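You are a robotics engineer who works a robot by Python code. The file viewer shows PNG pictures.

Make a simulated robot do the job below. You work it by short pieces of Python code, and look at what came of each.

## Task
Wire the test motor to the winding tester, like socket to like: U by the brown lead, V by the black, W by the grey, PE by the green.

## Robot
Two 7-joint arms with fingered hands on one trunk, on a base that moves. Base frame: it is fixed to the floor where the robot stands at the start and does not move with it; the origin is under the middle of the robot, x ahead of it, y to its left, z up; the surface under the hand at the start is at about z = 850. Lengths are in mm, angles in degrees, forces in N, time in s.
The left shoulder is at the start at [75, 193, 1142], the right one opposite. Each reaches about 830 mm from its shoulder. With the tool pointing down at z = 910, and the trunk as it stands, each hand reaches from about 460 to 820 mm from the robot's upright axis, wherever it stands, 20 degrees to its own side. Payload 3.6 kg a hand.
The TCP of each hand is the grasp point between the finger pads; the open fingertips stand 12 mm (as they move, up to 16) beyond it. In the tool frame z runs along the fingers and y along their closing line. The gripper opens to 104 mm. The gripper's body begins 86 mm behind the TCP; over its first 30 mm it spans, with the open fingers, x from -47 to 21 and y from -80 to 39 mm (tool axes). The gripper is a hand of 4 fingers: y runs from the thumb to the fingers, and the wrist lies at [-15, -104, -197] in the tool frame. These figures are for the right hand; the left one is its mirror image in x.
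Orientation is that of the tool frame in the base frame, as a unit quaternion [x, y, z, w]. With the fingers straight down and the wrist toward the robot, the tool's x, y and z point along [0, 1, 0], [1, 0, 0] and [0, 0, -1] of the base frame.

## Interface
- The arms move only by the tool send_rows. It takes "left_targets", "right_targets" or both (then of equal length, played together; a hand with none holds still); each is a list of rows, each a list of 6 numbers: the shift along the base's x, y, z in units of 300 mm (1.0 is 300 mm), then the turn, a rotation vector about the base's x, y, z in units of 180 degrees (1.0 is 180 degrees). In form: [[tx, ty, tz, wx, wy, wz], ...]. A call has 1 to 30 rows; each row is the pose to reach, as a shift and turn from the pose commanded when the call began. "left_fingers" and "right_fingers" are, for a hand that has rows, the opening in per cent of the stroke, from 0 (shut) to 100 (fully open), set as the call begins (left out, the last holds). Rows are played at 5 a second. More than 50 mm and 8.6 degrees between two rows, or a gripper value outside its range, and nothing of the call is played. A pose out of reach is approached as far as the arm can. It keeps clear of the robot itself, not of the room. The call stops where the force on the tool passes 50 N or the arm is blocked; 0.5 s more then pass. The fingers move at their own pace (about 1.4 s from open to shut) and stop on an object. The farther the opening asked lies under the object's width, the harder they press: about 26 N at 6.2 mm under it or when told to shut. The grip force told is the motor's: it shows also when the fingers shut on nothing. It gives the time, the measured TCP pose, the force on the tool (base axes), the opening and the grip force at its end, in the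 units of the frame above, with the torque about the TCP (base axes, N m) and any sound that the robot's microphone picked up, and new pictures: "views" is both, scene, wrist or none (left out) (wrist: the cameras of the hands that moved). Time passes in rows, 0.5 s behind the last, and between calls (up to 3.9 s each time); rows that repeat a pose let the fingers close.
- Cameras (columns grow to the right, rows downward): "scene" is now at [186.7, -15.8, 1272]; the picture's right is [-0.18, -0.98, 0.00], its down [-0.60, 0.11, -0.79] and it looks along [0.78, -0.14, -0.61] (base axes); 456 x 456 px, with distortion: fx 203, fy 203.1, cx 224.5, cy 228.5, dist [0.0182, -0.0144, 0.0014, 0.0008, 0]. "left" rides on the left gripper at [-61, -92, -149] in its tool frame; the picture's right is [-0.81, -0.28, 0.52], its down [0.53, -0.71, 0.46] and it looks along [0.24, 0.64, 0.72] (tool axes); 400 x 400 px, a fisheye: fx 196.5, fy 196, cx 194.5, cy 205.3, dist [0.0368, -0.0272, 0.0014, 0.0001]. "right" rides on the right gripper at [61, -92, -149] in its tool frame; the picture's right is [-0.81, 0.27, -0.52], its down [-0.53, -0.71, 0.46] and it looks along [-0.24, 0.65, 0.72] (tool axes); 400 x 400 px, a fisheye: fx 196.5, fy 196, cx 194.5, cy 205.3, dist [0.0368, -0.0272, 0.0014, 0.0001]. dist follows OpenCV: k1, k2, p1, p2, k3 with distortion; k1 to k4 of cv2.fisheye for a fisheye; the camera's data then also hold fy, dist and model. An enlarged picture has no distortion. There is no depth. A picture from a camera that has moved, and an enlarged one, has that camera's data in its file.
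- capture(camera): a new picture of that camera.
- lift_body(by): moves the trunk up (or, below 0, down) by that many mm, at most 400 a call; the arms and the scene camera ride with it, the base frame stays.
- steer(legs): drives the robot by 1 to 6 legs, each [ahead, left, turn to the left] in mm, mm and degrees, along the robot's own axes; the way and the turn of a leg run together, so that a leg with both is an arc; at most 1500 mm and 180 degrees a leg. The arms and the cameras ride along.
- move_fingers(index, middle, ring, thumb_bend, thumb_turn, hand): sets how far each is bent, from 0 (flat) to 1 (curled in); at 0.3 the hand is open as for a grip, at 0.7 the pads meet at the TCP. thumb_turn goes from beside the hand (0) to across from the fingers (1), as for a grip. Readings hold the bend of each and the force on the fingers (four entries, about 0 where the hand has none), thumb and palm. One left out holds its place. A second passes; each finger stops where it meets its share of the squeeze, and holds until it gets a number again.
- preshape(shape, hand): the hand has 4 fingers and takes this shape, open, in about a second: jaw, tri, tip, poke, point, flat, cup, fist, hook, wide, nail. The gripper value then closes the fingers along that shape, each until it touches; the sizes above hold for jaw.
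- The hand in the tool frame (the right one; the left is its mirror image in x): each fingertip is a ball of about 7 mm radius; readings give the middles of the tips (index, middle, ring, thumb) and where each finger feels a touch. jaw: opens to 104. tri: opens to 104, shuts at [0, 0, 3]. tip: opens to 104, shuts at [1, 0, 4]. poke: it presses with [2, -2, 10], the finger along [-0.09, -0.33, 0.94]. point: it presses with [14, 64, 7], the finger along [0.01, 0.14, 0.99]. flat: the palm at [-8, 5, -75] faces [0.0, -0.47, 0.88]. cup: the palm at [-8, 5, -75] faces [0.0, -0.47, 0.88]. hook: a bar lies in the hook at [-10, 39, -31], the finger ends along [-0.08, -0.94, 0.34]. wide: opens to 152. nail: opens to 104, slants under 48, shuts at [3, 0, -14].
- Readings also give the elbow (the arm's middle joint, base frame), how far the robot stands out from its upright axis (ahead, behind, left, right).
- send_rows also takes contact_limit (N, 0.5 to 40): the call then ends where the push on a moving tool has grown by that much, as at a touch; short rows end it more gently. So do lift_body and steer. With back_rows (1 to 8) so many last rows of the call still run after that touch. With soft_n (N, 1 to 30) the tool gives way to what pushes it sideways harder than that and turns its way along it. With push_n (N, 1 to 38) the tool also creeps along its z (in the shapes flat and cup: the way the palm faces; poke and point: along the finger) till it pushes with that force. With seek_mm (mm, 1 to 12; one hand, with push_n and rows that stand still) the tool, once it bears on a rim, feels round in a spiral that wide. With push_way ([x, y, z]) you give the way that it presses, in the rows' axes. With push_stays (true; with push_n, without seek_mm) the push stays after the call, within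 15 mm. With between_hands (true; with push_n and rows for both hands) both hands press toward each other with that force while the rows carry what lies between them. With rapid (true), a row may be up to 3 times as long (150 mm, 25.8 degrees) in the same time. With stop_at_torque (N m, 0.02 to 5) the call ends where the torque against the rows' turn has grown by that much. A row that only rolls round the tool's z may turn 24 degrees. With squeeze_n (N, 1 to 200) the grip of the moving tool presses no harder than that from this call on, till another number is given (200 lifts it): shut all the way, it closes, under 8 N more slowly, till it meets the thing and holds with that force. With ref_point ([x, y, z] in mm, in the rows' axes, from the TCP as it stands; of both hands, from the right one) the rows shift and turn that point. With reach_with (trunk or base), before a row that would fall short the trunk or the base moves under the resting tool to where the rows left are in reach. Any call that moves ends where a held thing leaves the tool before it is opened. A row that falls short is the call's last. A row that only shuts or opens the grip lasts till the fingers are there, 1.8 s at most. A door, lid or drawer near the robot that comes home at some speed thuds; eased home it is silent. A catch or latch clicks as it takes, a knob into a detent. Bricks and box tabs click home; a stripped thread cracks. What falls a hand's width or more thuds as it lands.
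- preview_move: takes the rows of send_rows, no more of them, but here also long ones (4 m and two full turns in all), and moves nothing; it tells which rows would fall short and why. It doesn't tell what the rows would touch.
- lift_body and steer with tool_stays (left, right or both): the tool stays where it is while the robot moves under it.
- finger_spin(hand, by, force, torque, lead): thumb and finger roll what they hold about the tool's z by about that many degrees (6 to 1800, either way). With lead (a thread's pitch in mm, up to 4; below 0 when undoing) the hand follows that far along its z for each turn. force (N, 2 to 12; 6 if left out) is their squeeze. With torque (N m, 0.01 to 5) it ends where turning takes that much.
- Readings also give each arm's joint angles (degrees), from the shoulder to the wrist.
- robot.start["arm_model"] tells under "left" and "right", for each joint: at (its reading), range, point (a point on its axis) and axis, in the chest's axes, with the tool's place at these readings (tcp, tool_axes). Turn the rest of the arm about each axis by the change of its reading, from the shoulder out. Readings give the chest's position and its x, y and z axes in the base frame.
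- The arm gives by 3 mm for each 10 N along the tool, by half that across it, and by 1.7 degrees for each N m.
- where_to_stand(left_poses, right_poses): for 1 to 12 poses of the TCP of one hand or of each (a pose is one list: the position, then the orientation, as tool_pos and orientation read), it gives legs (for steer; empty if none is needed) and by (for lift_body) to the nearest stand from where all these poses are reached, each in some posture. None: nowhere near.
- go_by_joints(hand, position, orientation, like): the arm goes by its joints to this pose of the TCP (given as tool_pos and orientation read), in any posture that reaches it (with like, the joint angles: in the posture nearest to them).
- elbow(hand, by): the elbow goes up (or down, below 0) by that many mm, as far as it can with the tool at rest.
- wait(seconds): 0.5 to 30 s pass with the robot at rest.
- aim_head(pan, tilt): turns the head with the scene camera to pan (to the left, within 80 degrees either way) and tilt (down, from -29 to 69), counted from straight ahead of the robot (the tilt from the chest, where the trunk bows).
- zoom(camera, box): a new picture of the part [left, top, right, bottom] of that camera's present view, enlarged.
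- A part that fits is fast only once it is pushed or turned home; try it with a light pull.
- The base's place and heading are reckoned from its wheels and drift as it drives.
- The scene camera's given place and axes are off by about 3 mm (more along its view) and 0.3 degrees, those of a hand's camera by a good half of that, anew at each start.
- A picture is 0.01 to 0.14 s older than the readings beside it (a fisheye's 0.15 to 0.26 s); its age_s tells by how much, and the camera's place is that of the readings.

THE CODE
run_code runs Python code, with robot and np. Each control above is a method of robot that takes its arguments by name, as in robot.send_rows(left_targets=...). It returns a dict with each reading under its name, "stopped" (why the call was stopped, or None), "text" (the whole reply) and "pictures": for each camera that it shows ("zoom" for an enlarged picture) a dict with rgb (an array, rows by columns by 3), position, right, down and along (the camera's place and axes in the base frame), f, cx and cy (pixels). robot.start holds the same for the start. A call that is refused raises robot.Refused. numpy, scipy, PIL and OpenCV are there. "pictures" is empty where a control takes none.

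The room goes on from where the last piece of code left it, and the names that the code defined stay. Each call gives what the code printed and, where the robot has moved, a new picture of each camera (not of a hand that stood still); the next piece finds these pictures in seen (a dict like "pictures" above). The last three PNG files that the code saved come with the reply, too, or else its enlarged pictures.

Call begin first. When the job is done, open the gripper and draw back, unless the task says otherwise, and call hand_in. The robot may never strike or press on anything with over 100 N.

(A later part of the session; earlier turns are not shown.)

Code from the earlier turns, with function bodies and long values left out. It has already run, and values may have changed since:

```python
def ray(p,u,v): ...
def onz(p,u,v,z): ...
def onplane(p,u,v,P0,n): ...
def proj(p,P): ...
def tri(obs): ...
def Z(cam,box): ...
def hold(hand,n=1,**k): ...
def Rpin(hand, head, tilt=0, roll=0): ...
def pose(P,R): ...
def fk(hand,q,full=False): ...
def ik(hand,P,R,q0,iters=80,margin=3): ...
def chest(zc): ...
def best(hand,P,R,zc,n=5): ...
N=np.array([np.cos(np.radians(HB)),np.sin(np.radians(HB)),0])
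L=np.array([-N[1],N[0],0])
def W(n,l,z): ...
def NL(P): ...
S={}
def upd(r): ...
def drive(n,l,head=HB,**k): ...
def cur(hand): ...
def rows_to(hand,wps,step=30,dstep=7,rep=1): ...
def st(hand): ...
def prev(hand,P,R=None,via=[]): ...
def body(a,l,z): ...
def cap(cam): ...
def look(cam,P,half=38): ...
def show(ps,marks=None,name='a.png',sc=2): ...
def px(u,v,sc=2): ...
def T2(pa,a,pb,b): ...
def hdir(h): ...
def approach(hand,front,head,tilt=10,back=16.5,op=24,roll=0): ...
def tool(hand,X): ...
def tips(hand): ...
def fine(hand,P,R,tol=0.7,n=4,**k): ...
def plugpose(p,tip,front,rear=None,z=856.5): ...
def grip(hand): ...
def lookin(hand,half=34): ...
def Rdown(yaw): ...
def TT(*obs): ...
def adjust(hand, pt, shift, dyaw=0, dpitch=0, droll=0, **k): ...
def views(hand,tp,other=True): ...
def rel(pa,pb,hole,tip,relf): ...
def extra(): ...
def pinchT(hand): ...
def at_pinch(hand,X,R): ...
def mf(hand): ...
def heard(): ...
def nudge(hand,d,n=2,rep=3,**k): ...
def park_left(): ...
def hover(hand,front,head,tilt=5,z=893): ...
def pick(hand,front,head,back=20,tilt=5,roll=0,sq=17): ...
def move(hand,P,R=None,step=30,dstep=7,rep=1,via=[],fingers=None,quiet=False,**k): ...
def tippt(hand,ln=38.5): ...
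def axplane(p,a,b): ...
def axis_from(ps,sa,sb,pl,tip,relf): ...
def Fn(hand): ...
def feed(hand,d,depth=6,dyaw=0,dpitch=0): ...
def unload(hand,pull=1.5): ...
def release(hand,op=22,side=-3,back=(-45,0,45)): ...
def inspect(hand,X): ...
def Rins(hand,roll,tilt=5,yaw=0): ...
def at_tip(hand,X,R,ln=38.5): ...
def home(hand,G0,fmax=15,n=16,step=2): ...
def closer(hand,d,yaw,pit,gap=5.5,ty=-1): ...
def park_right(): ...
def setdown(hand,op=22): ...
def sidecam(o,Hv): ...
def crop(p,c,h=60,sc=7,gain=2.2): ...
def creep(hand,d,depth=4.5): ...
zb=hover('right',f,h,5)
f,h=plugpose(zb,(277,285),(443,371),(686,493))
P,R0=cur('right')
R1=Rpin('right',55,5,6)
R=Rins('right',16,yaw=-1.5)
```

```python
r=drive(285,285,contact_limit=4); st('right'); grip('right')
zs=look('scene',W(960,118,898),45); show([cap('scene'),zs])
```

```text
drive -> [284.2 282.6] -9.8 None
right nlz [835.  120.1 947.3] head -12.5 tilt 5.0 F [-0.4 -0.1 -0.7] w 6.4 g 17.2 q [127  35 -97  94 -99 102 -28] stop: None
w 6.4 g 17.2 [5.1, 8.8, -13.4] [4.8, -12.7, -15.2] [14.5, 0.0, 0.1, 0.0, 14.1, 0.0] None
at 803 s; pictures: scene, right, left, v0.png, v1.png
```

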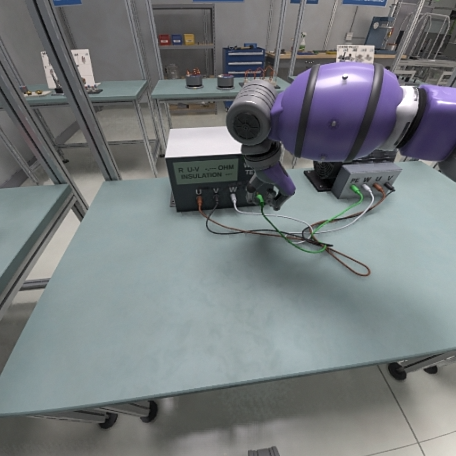

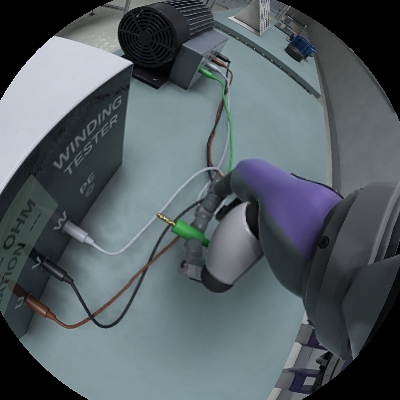

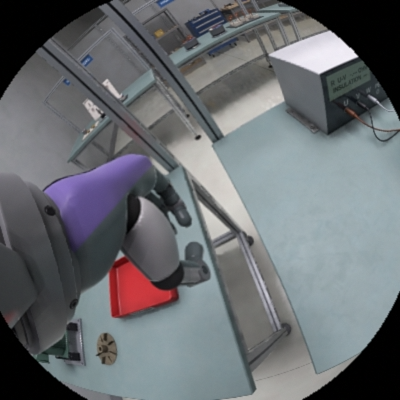

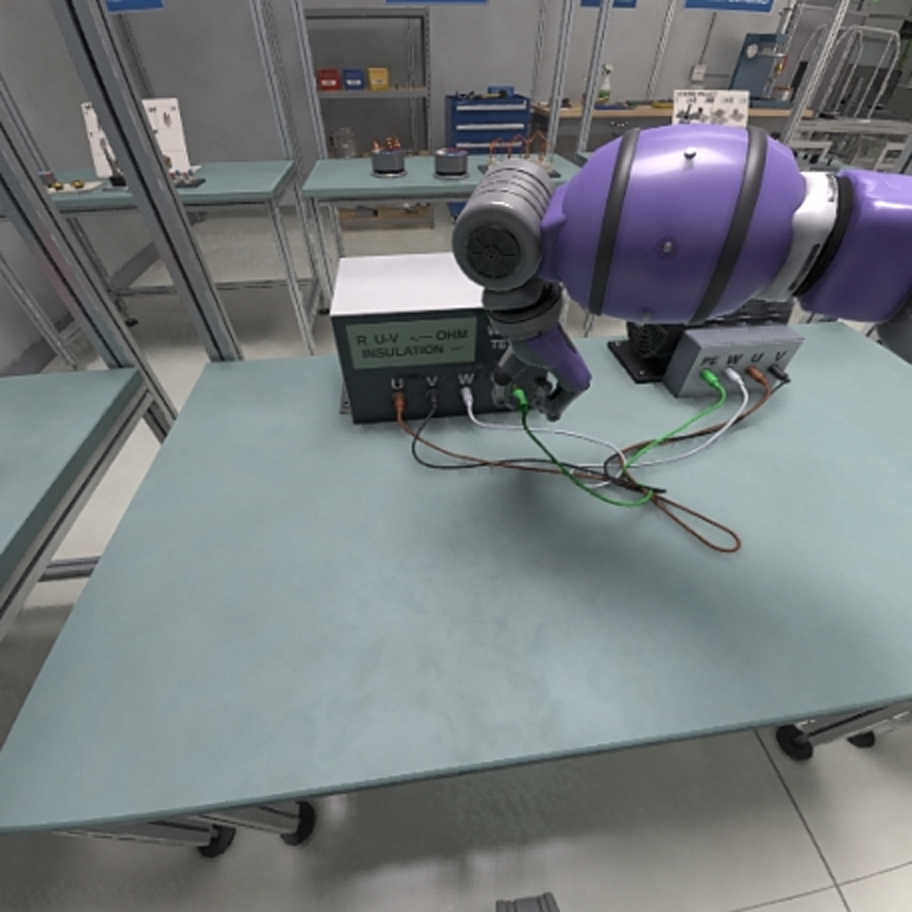

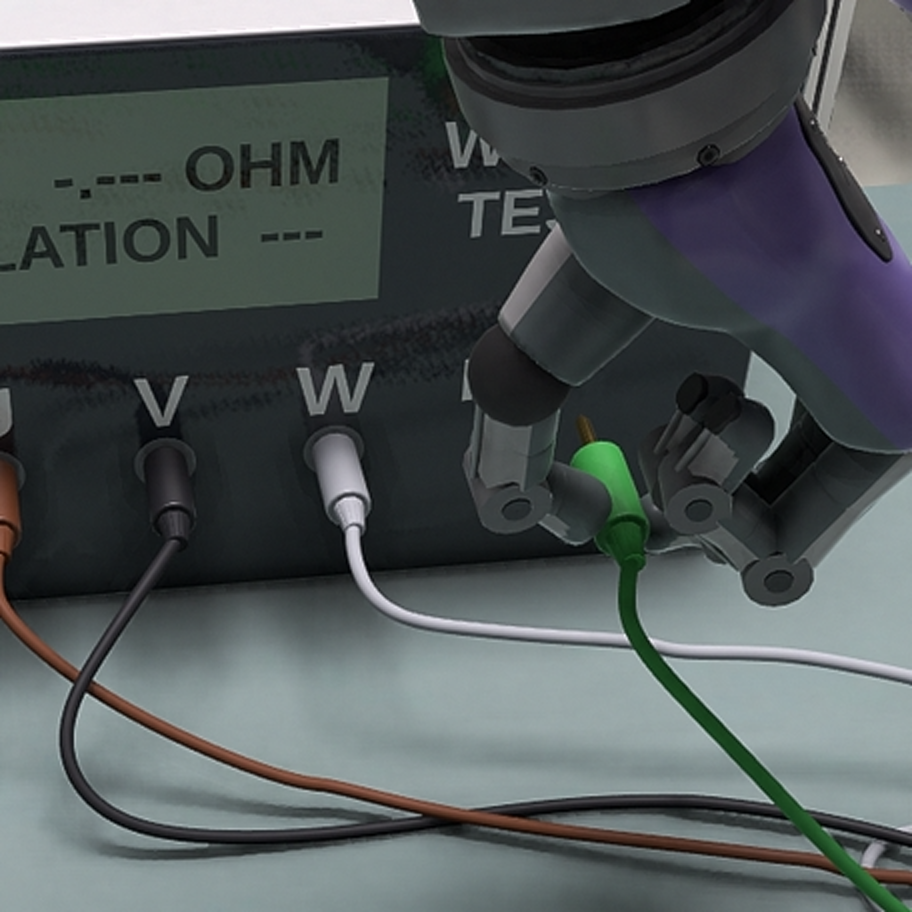

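```python
Wv=onz(zs,*px(333,450),899.3); Vv=onz(zs,*px(165,462),899.3); print(NL(Wv),NL(Vv))
Hv=Wv-L*50; print(NL(Hv))
zr=look('right',Hv,34)
sidecam('left',Hv)
zl=look('left',Hv-N*20,34)
show([zr,zl],marks=[Hv])
```

```text
[966.1 156.  899.3] [968.7 207.2 899.3]
[966.1 106.  899.3]
left nlz [844.4 371.4 950. ] head -160.1 tilt -0.0 F [-0.1  0.3  0.7] w 10.2 g 0.0 q [ 128   44 -101   95  103  -48  -13] stop: None
at 807 s; pictures: scene, left, v0.png, v1.png
```

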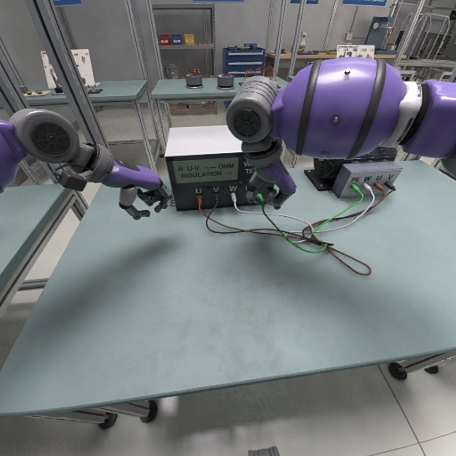

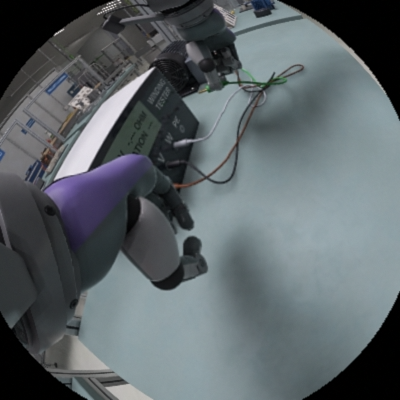

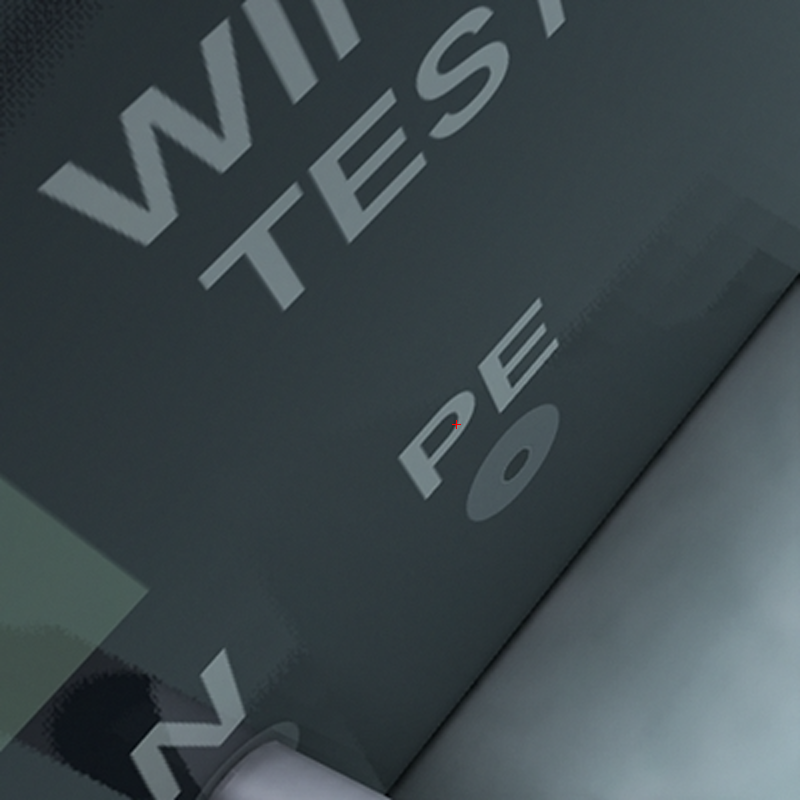

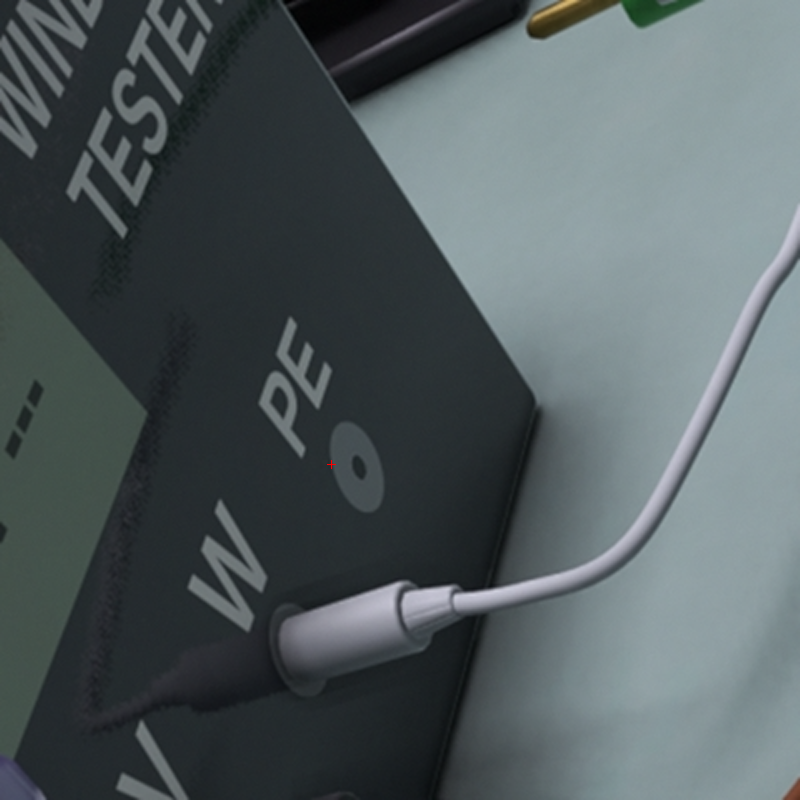

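```python
H1,e=TT((zr,(516,462)),(zl,(359,467))); print(NL(H1),e)
Hv=onz(zr,*px(516,462),898); print(NL(Hv), NL(onz(zl,*px(359,467),898)))
R=Rins('right',16,yaw=-1.5)
G=at_tip('right',Hv+W(-22,3,3),R)
move('right',G,R,via=[(G+W(-12,-4,25),R)],step=6,contact_limit=3); grip('right')
tp=Hv-N*10; zs,zw,zl=views('right',tp)
```

```text
[959.1 106.9 896.9] [1.0, 1.0]
[957.8 106.7 898. ] [959.  108.8 898. ]
right nlz [897.1 114.5 886.7] head -12.5 tilt 5.0 F [-0.3  0.   0.1] w 6.4 g 17.1 q [ 121   27 -100   74 -104   94  -38] stop: None
w 6.4 g 17.1 [5.2, 10.3, -14.6] [4.6, -11.8, -16.8] [16.1, 0.0, 0.0, 0.1, 15.3, 0.1] None
at 811 s; pictures: scene, right, v0.png, v1.png, v2.png
```

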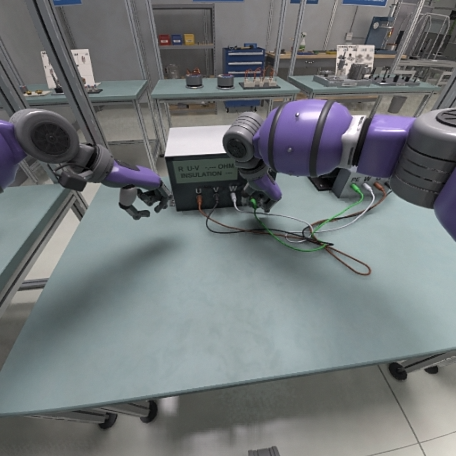

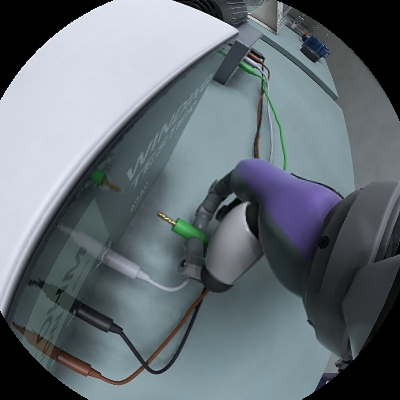

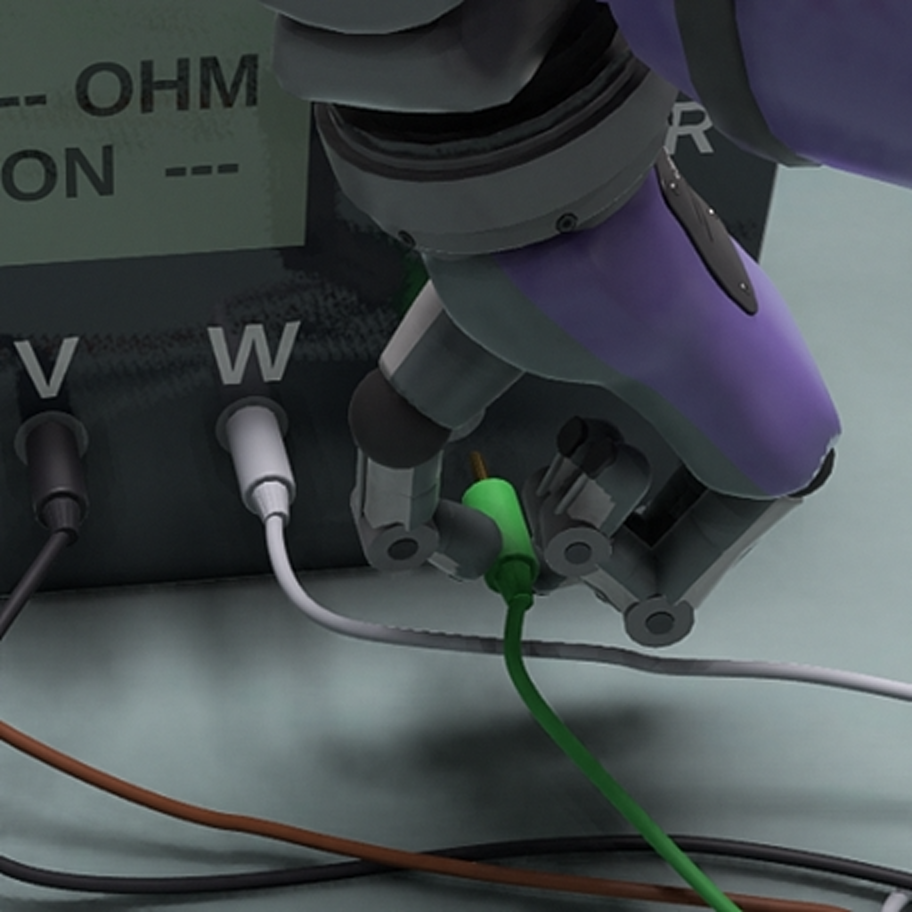

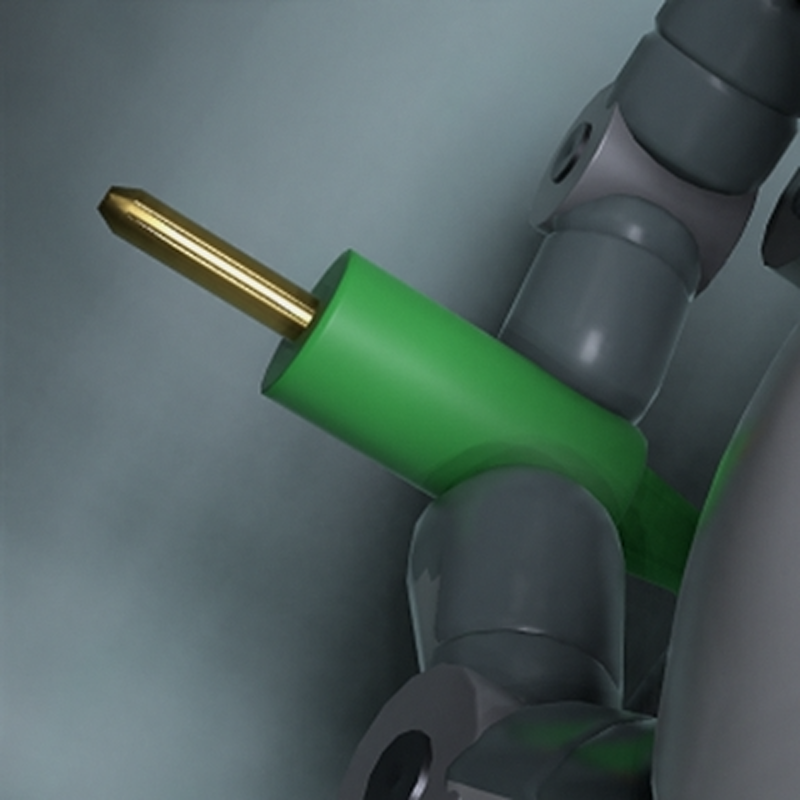

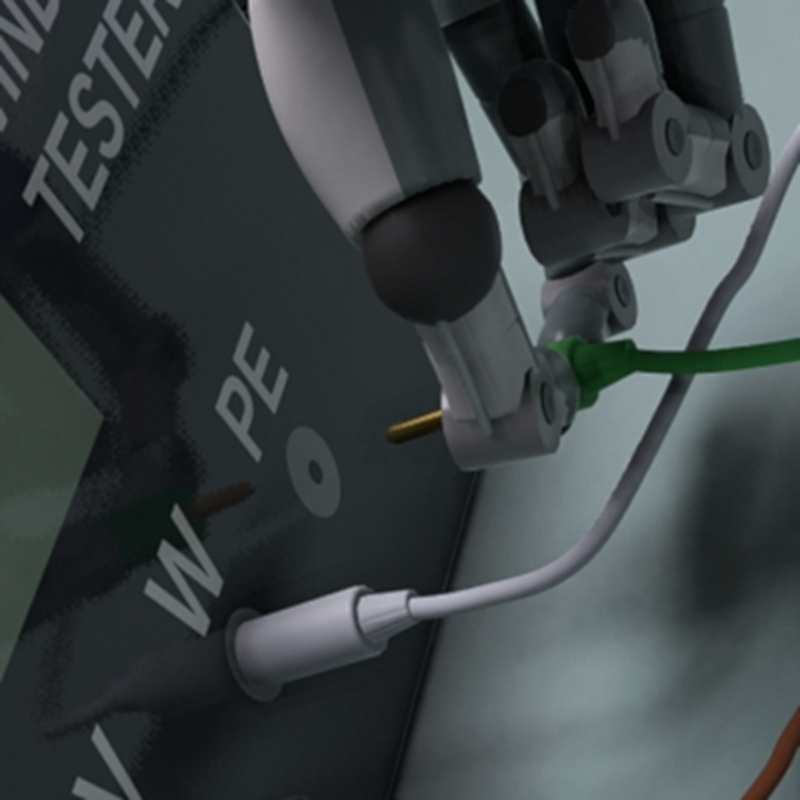

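```python
d,yaw,pit=rel(zs,zl,[(449,411),(315,472)],[(474,453),(388,436)],[(520,598),(632,357)])
closer('right',d,yaw,pit)
zs,zw,zl=views('right',tp)
```

```text
hole [962.1 104.9 898.2] hole-tip [18.5  1.6 -0.1] yaw -4.0 pitch 1.6 len 55.7 [2.1, 2.1] [2.0, 2.0] [2.0, 2.0]
right nlz [910.2 112.4 885.5] head -10.2 tilt 4.1 F [-0.5  0.3  0.6] w 6.3 g 16.7 q [ 121   25 -100   69 -104   93  -44] stop: None
w 6.3 g 16.7 [5.2, 10.3, -14.6] [4.6, -11.8, -16.8] [15.9, 0.1, 0.0, 0.0, 15.3, 0.0] None
at 814 s; pictures: scene, right, v0.png, v1.png, v2.png
```

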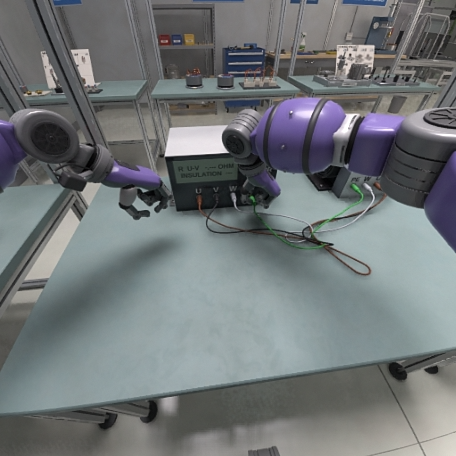

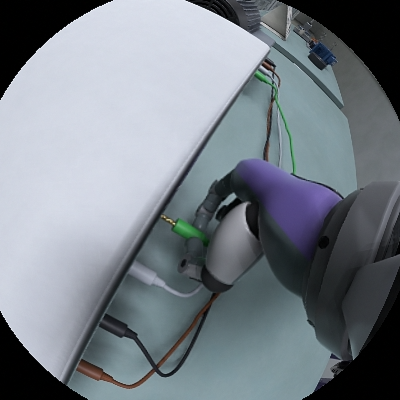

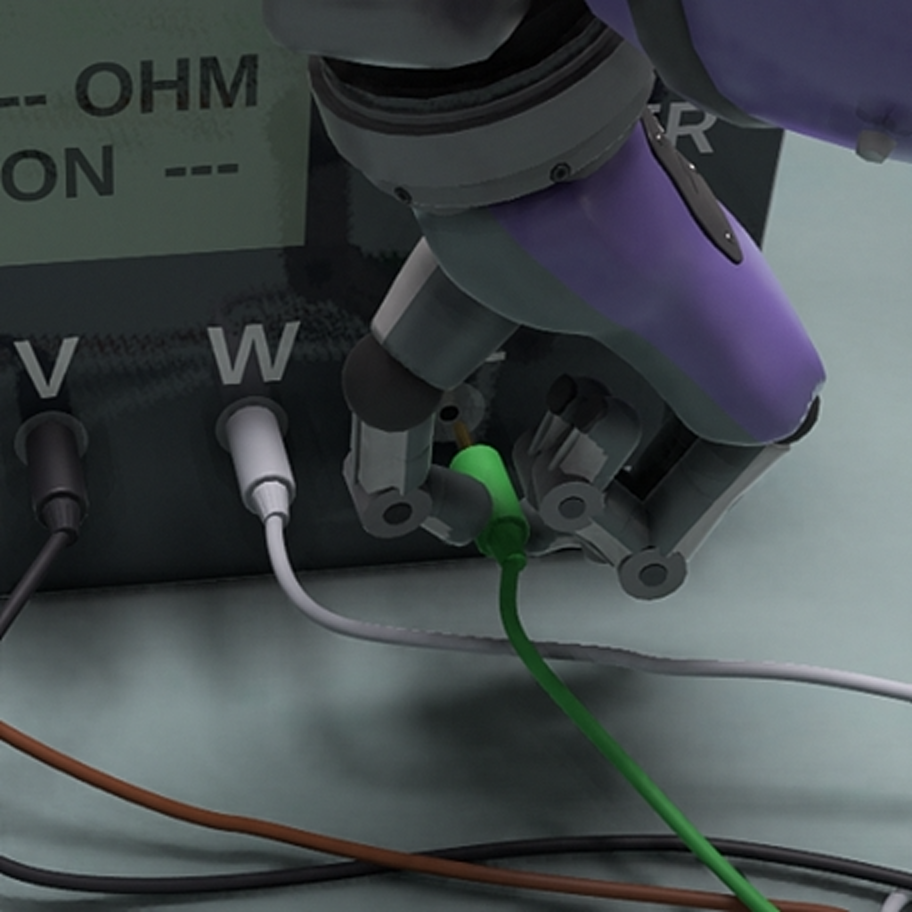

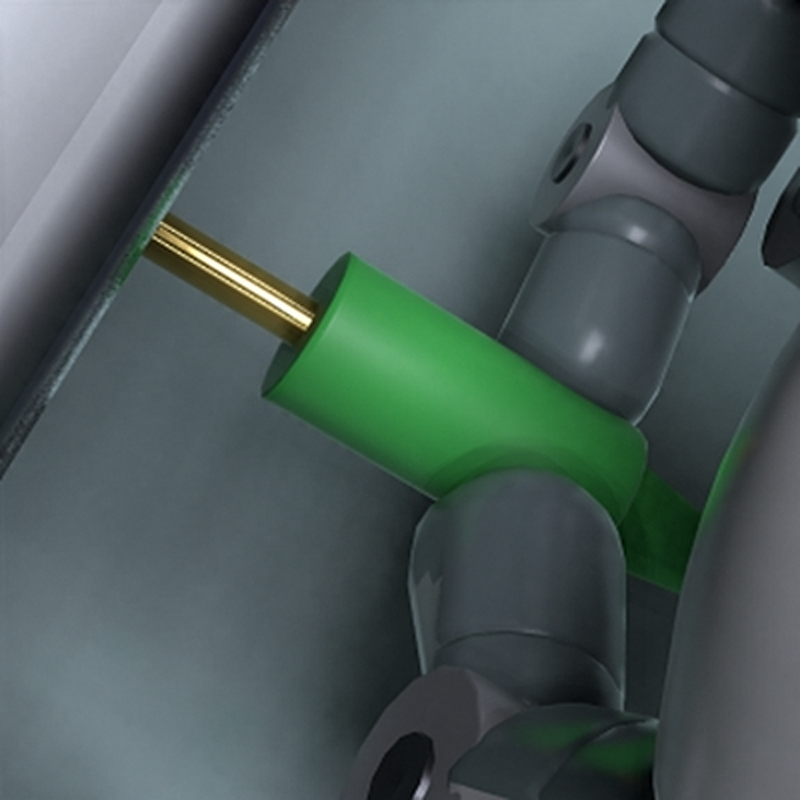

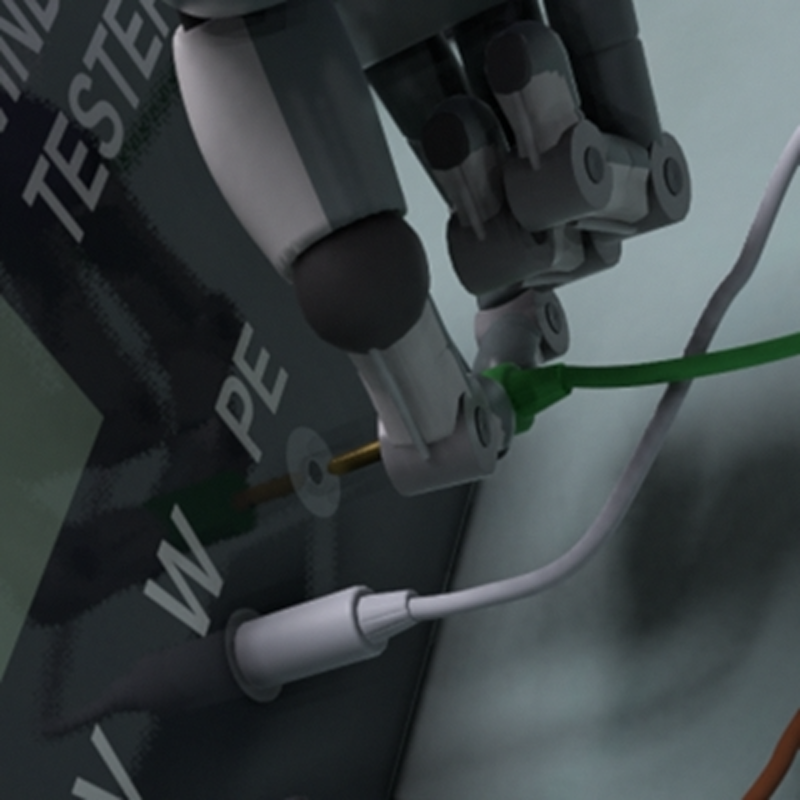

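```python
d,yaw,pit=rel(zs,zl,[(450,412),(315,472)],[(458,422),(331,467)],[(513,558),(567,379)])
G0=creep('right',d)
zs,zw,zl=views('right',tp)
```

```text
hole [962.3 104.5 897.9] hole-tip [3.  1.4 1.2] yaw -1.5 pitch 0.4 len 56.3 [1.9, 1.9] [1.9, 1.9] [2.3, 2.3]
tcp [910.2 114.2 888.1] F [-0.4 -0.3  0.4] w 6.4 ff [15.3, 0.0, 0.0, 0.0, 15.1, 0.0] [] 
tcp [910.9 114.4 886.1] F [ 0.5 -0.1 -0.8] w 6.3 ff [15.4, 0.0, 0.0, 0.1, 15.0, 0.0] [] 
tcp [912.2 113.9 887.8] F [-0.3 -0.6 -0.4] w 6.3 ff [15.2, 0.0, 0.0, 0.0, 15.0, 0.1] [] 
tcp [914.8 114.2 888.7] F [ 0.1 -0.3  0.1] w 6.5 ff [16.1, 0.0, 0.0, 0.0, 15.5, 0.1] [] 
tcp [918.2 112.1 887.6] F [-0.6 -0.   1. ] w 6.5 ff [16.2, 0.0, 0.1, 0.0, 15.5, 0.0] []
at 818 s; pictures: scene, right, v0.png, v1.png, v2.png
```

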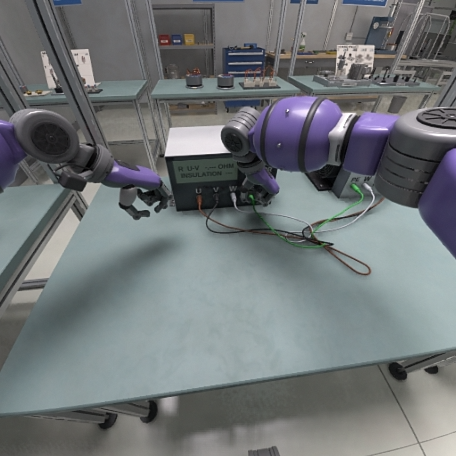

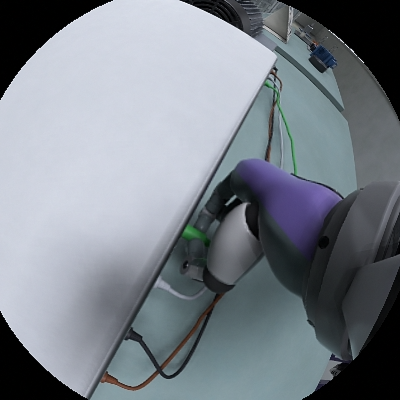

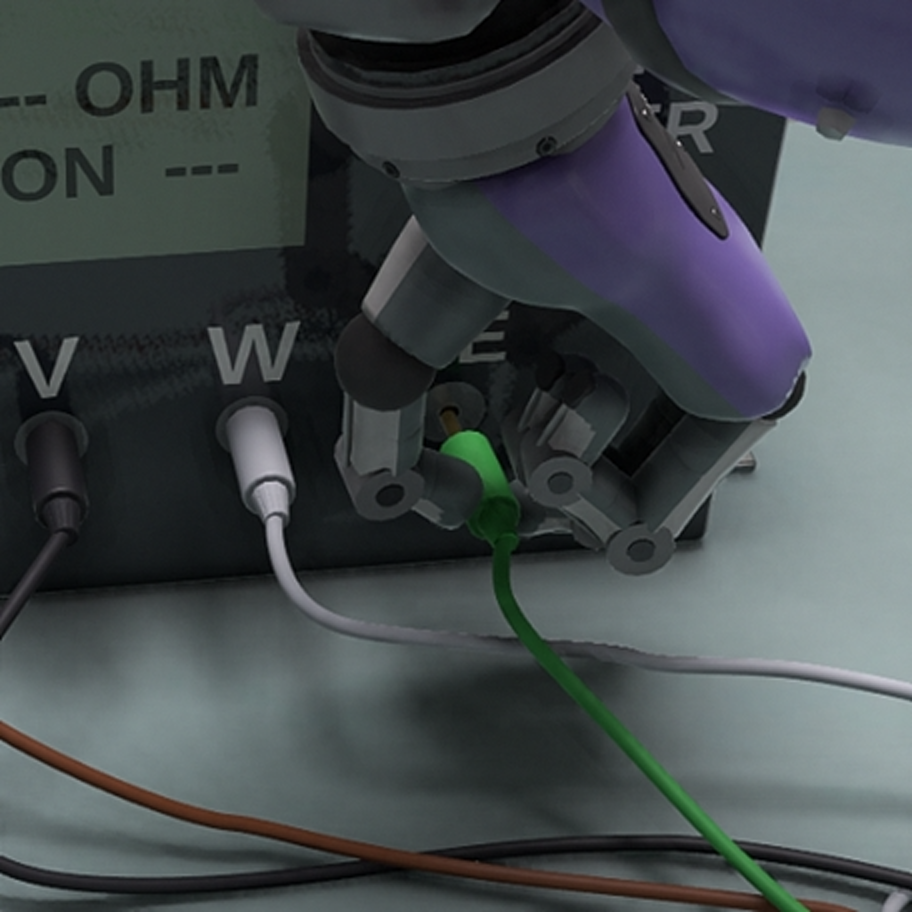

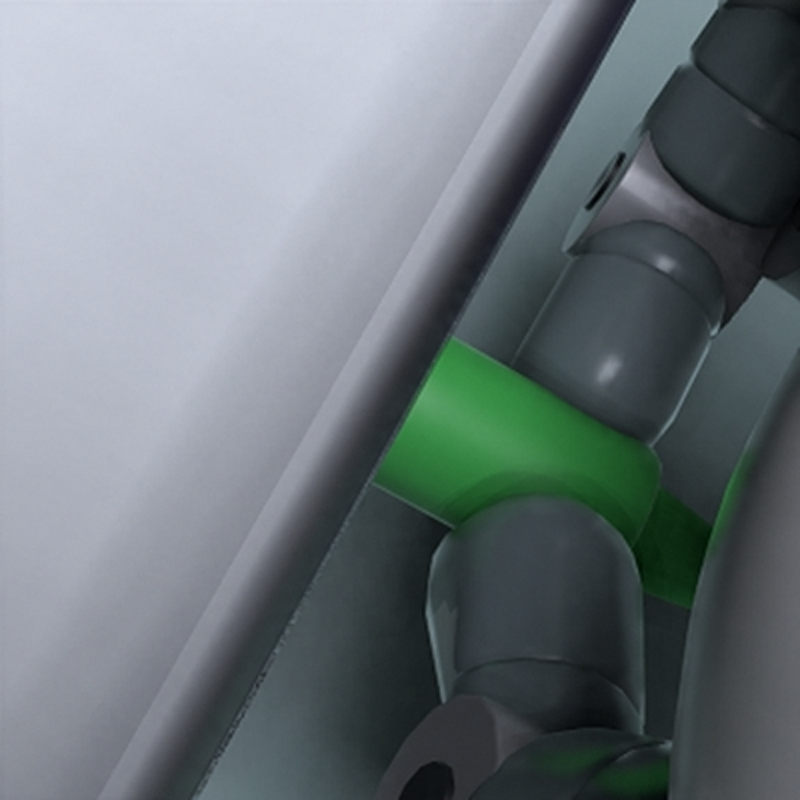

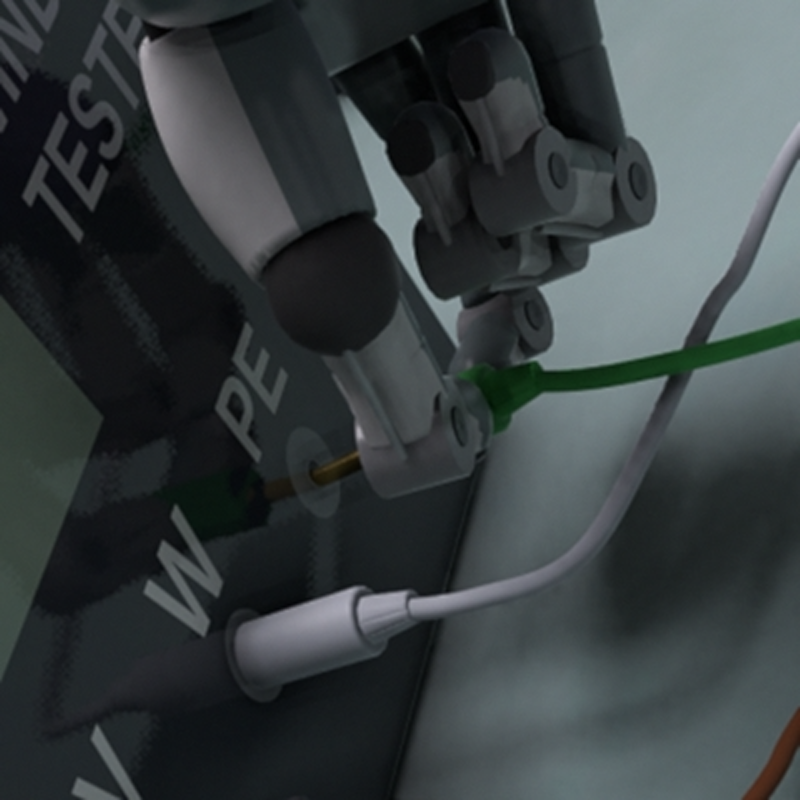

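```python
for i in range(2):
    nudge('right',(1.5,0,0),n=2,rep=1,contact_limit=3)
    if S['stopped'] or Fn('right')[0]<-3: break
ok=False
if not S['stopped'] and Fn('right')[0]>-3.5:
    ok=home('right',G0)
    if ok: unload('right')
zs,zw,zl=views('right',tp)
```

```text
tcp [917.5 114.2 889. ] F [-0.4 -1.3  0.5] w 6.5 ff [16.6, 0.0, 0.1, 0.0, 15.5, 0.0] [] 
tcp [918.9 112.8 886.8] F [-0.3 -0.1  0.7] w 6.5 ff [16.5, 0.0, 0.1, 0.0, 15.5, 0.1] [] 
tcp [921.1 114.4 887. ] F [-2.9 -0.1  0.1] w 6.5 ff [16.0, 0.0, 0.0, 0.1, 14.7, 0.1] [] 
tcp [922.1 112.4 888.5] F [-3.9 -1.3 -0.5] w 6.5 ff [16.2, 0.0, 0.0, 0.0, 14.5, 0.1] [] 
tcp [924.3 113.1 887.2] F [-3.5 -0.7 -0.5] w 6.5 ff [16.2, 0.1, 0.0, 0.1, 14.7, 0.0] [] 
tcp [926.  111.7 887.6] F [-3.  -0.9  0. ] w 6.5 ff [16.0, 0.0, 0.0, 0.1, 14.5, 0.0] [] 
tcp [927.7 112.9 888. ] F [-5.6 -1.1  0.1] w 6.5 ff [16.3, 0.0, 0.0, 0.1, 14.3, 0.0] [] 
tcp [929.4 113.3 887.4] F [-7.4 -1.2 -0.2] w 6.9 ff [16.2, 0.1, 0.0, 0.1, 14.0, 0.0] [] 
tcp [929.8 113.6 888.6] F [-9.1 -2.   0.8] w 6.9 ff [16.1, 0.0, 0.0, 0.0, 14.4, 0.0] [] 
tcp [932.5 113.1 887.4] F [-10.6  -0.5   0.3] w 7.0 ff [15.9, 0.0, 0.1, 0.1, 15.1, 0.0] [] 
tcp [933.8 113.2 887.3] F [-12.8  -0.1  -1.2] w 7.0 ff [15.2, 0.1, 0.1, 0.0, 14.7, 0.0] [] 
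tcp [934.1 113.6 886.9] F [-11.2  -0.6   0. ] w 7.0 ff [15.7, 0.1, 0.0, 0.0, 14.6, 0.0] [] 
tcp [936.  113.1 886.7] F [-9.7  0.   0. ] w 7.0 ff [15.8, 0.1, 0.0, 0.0, 14.8, 0.0] ['heard: snap'] 
tcp [936.1 113.4 886.6] F [-11.1   0.6   1.7] w 6.9 ff [15.5, 0.0, 0.0, 0.0, 15.1, 0.0] [] 
tcp [937.8 114.4 887.1] F [-14.8   1.    1. ] w 6.9 ff [15.2, 0.0, 0.0, 0.0, 14.9, 0.0] [] 
depth about 24.703950042993203 snap True
tcp [937.2 112.8 888.2] F [-4.4  1.   0.9] w 6.9 ff [15.2, 0.0, 0.0, 0.0, 15.0, 0.0] [] 
tcp [936.8 112.9 888.2] F [-2.2  1.1 -0.3] w 6.9 ff [15.4, 0.0, 0.0, 0.0, 14.7, 0.1] [] 
tcp [936.9 112.7 886.6] F [ 0.   2.7 -0.1] w 6.9 ff [14.4, 0.0, 0.1, 0.1, 15.6, 0.0] [] 
tcp [934.5 112.  887.7] F [ 1.8  2.4 -0.1] w 6.9 ff [14.1, 0.0, 0.0, 0.0, 15.7, 0.1] []
at 834 s; pictures: scene, right, v0.png, v1.png, v2.png
```

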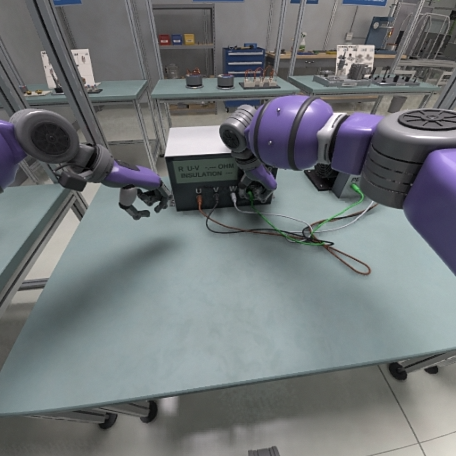

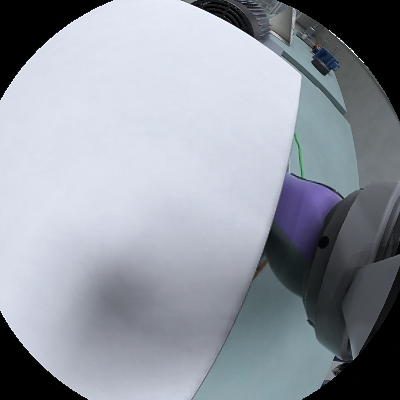

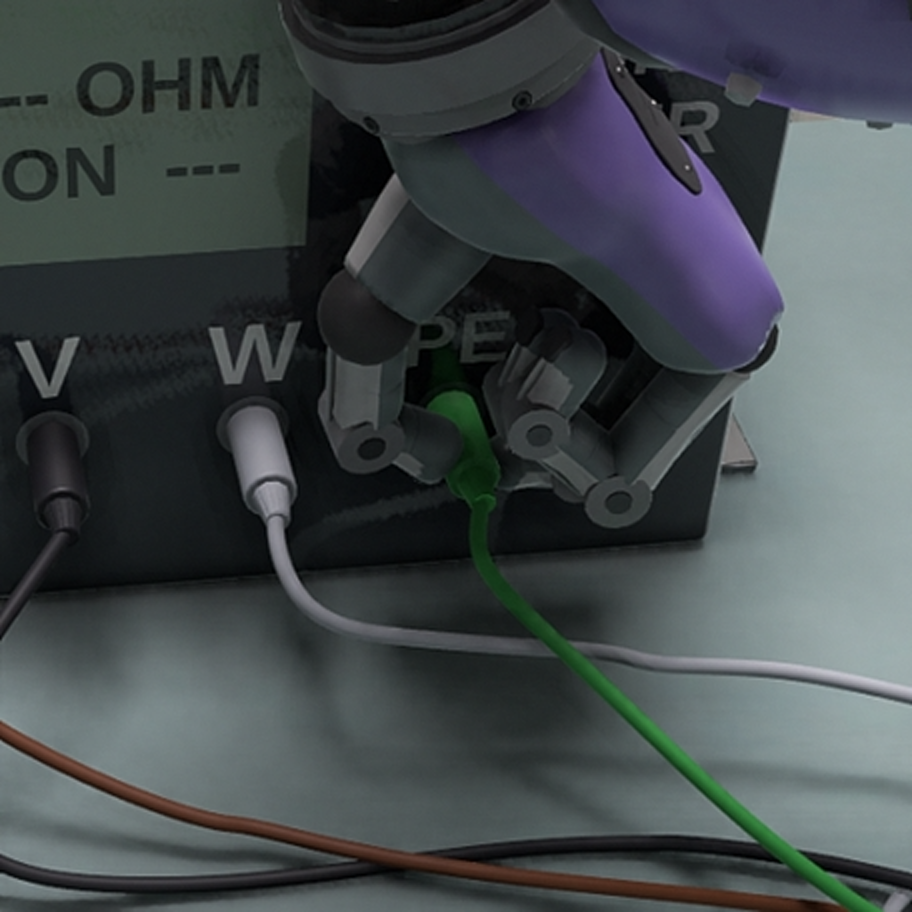

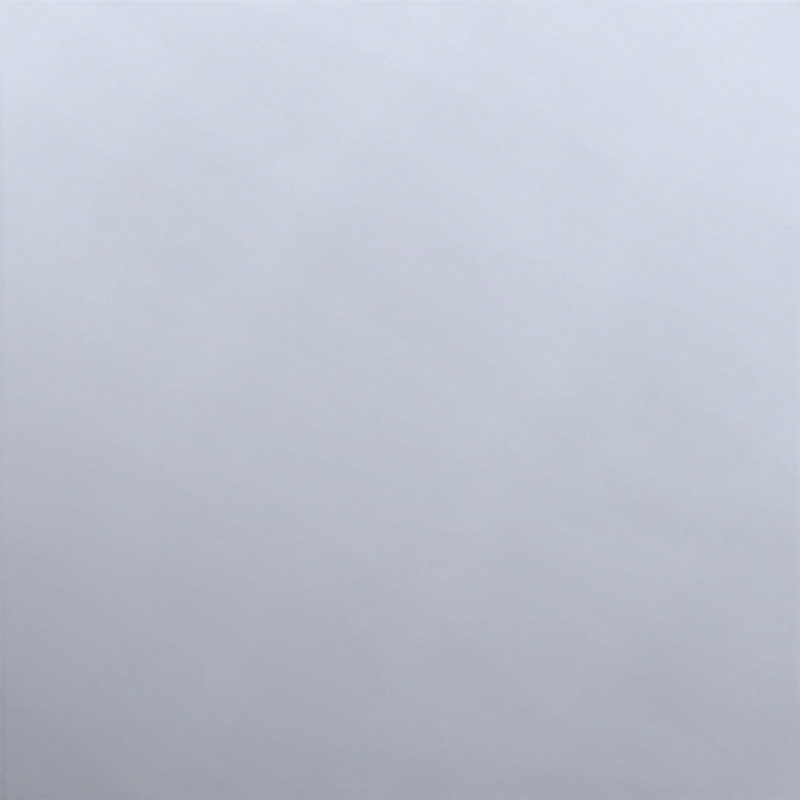

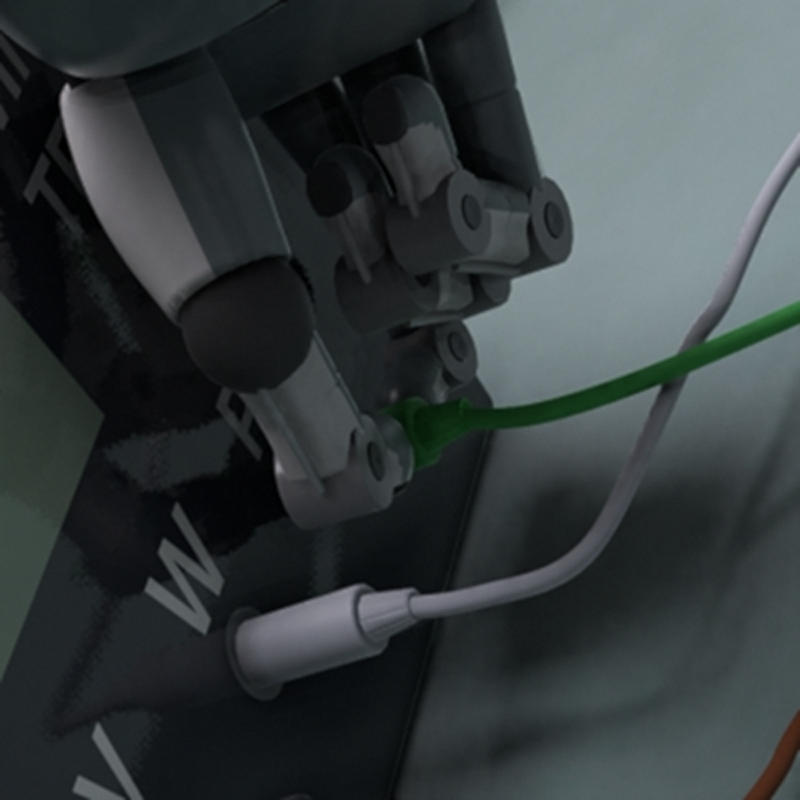

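```python
release('right',op=20,side=-3,back=(-55,0,50))
ps=[look('right',Hv+W(-12,25,0),45),look('right',Hv+W(-12,125,0),50),look('left',Hv+W(-15,50,0),36)]; show(ps)
```

```text
w 20.9 g 0.0 [2.7, 17.7, -13.8] [2.8, -18.2, -15.5] [0.0, 0.0, 0.0, 0.0, 0.1, 0.0] None
right nlz [878.9 113.7 937.1] head -10.2 tilt 4.2 F [-0.3  0.2 -0.3] w 20.9 g 0.1 q [ 126   30  -98   80 -101  100  -40] stop: None
at 840 s; pictures: scene, right, v0.png, v1.png, v2.png
```

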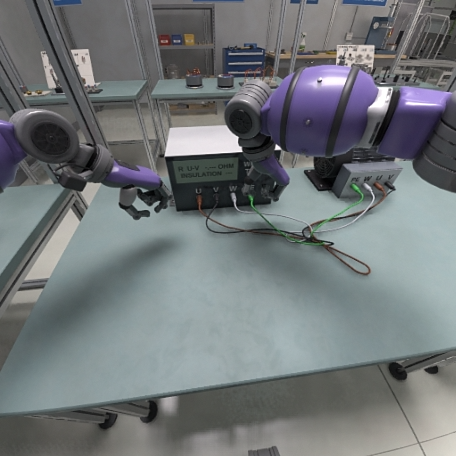

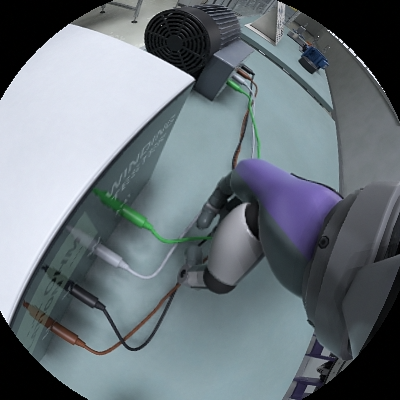

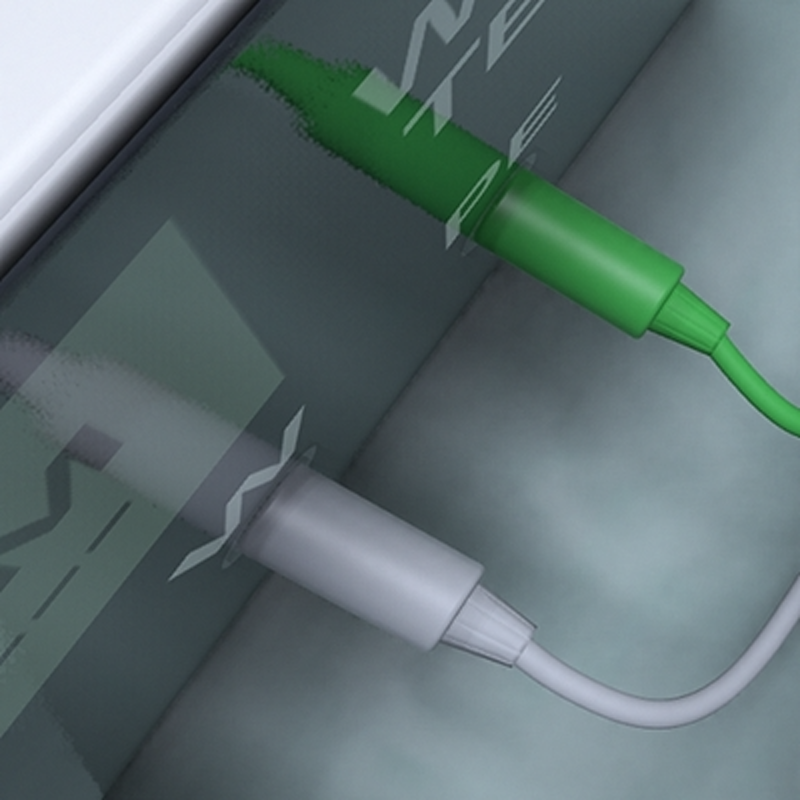

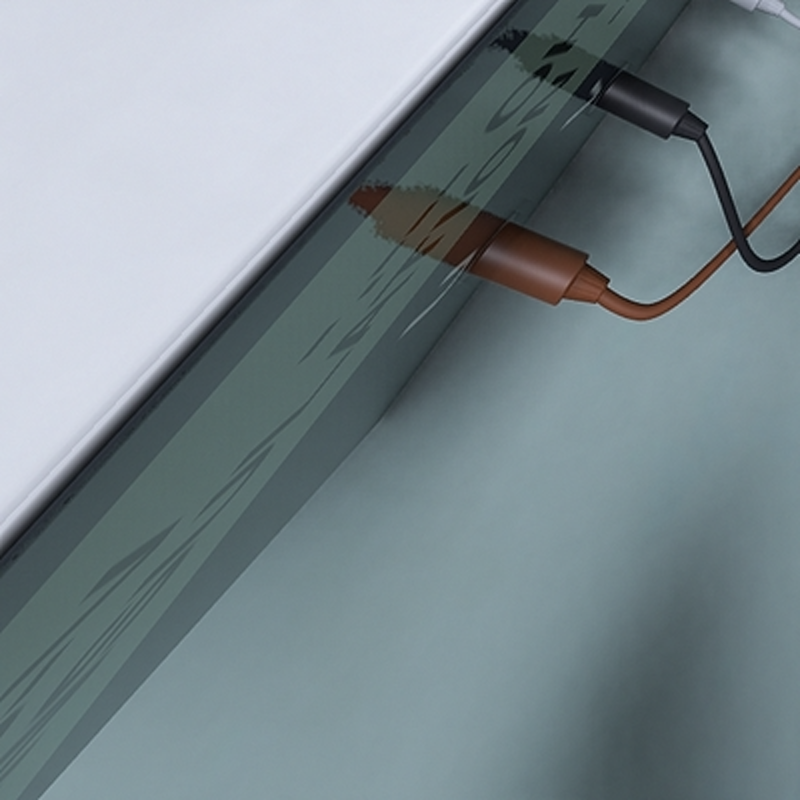

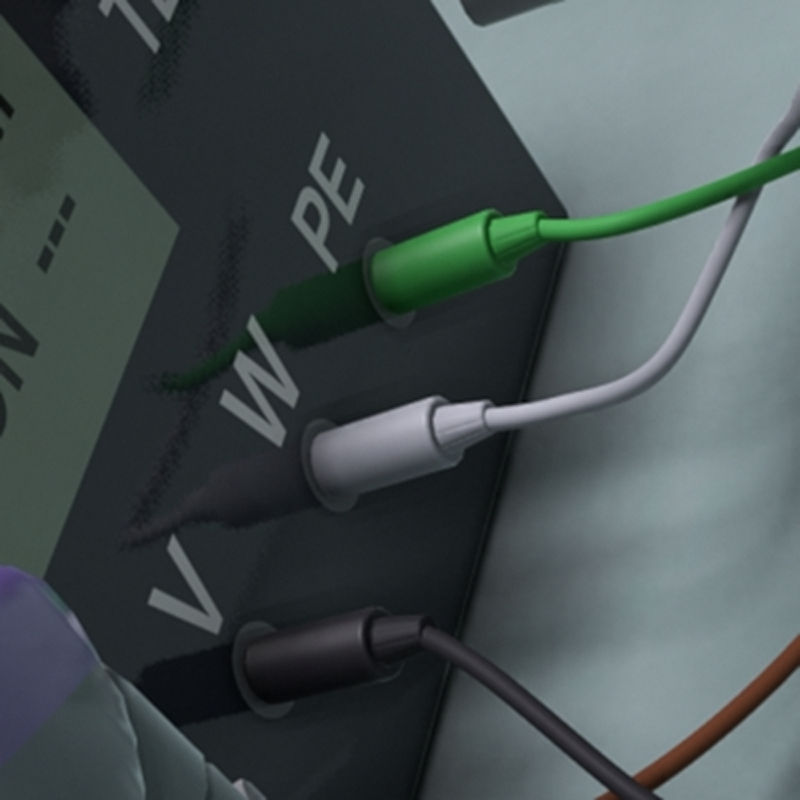

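```python
park_right(); park_left()
upd(hold('right',8,right_fingers=100)); upd(hold('left',8,left_fingers=100))
r=drive(215,0,contact_limit=4)
upd(robot.wait(seconds=3)); print(heard())
st('left'); st('right')
p=cap('scene'); z1=look('scene',W(950,180,895),48); z2=look('scene',W(940,-265,895),42)
show([p,z1,z2])
```

```text
right nlz [ 765.   -96.4 1090.2] head 80.2 tilt -0.1 F [ 0.  -0.8  0.4] w 20.9 g 0.1 q [ 142   84  -89  111  -96   78 -152] stop: None
left nlz [ 764.5  659.7 1089.7] head -100.0 tilt 0.4 F [ 1.  -1.2  0. ] w 10.2 g 0.0 q [149  84 -97 111  84 -77  28] stop: None
drive -> [216.4   3.6] -9.3 None
[]
left nlz [ 697.9  385.5 1089.8] head -99.7 tilt 0.3 F [ 0.4 -0.   0.7] w 104.1 g 0.1 q [149  84 -97 111  84 -77  28] stop: None
right nlz [ 700.5 -372.9 1091.5] head 80.3 tilt -0.2 F [-0.4  0.5  0.3] w 97.8 g 0.0 q [ 142   84  -88  111  -96   78 -152] stop: None
at 863 s; pictures: scene, right, left, v0.png, v1.png, v2.png
```

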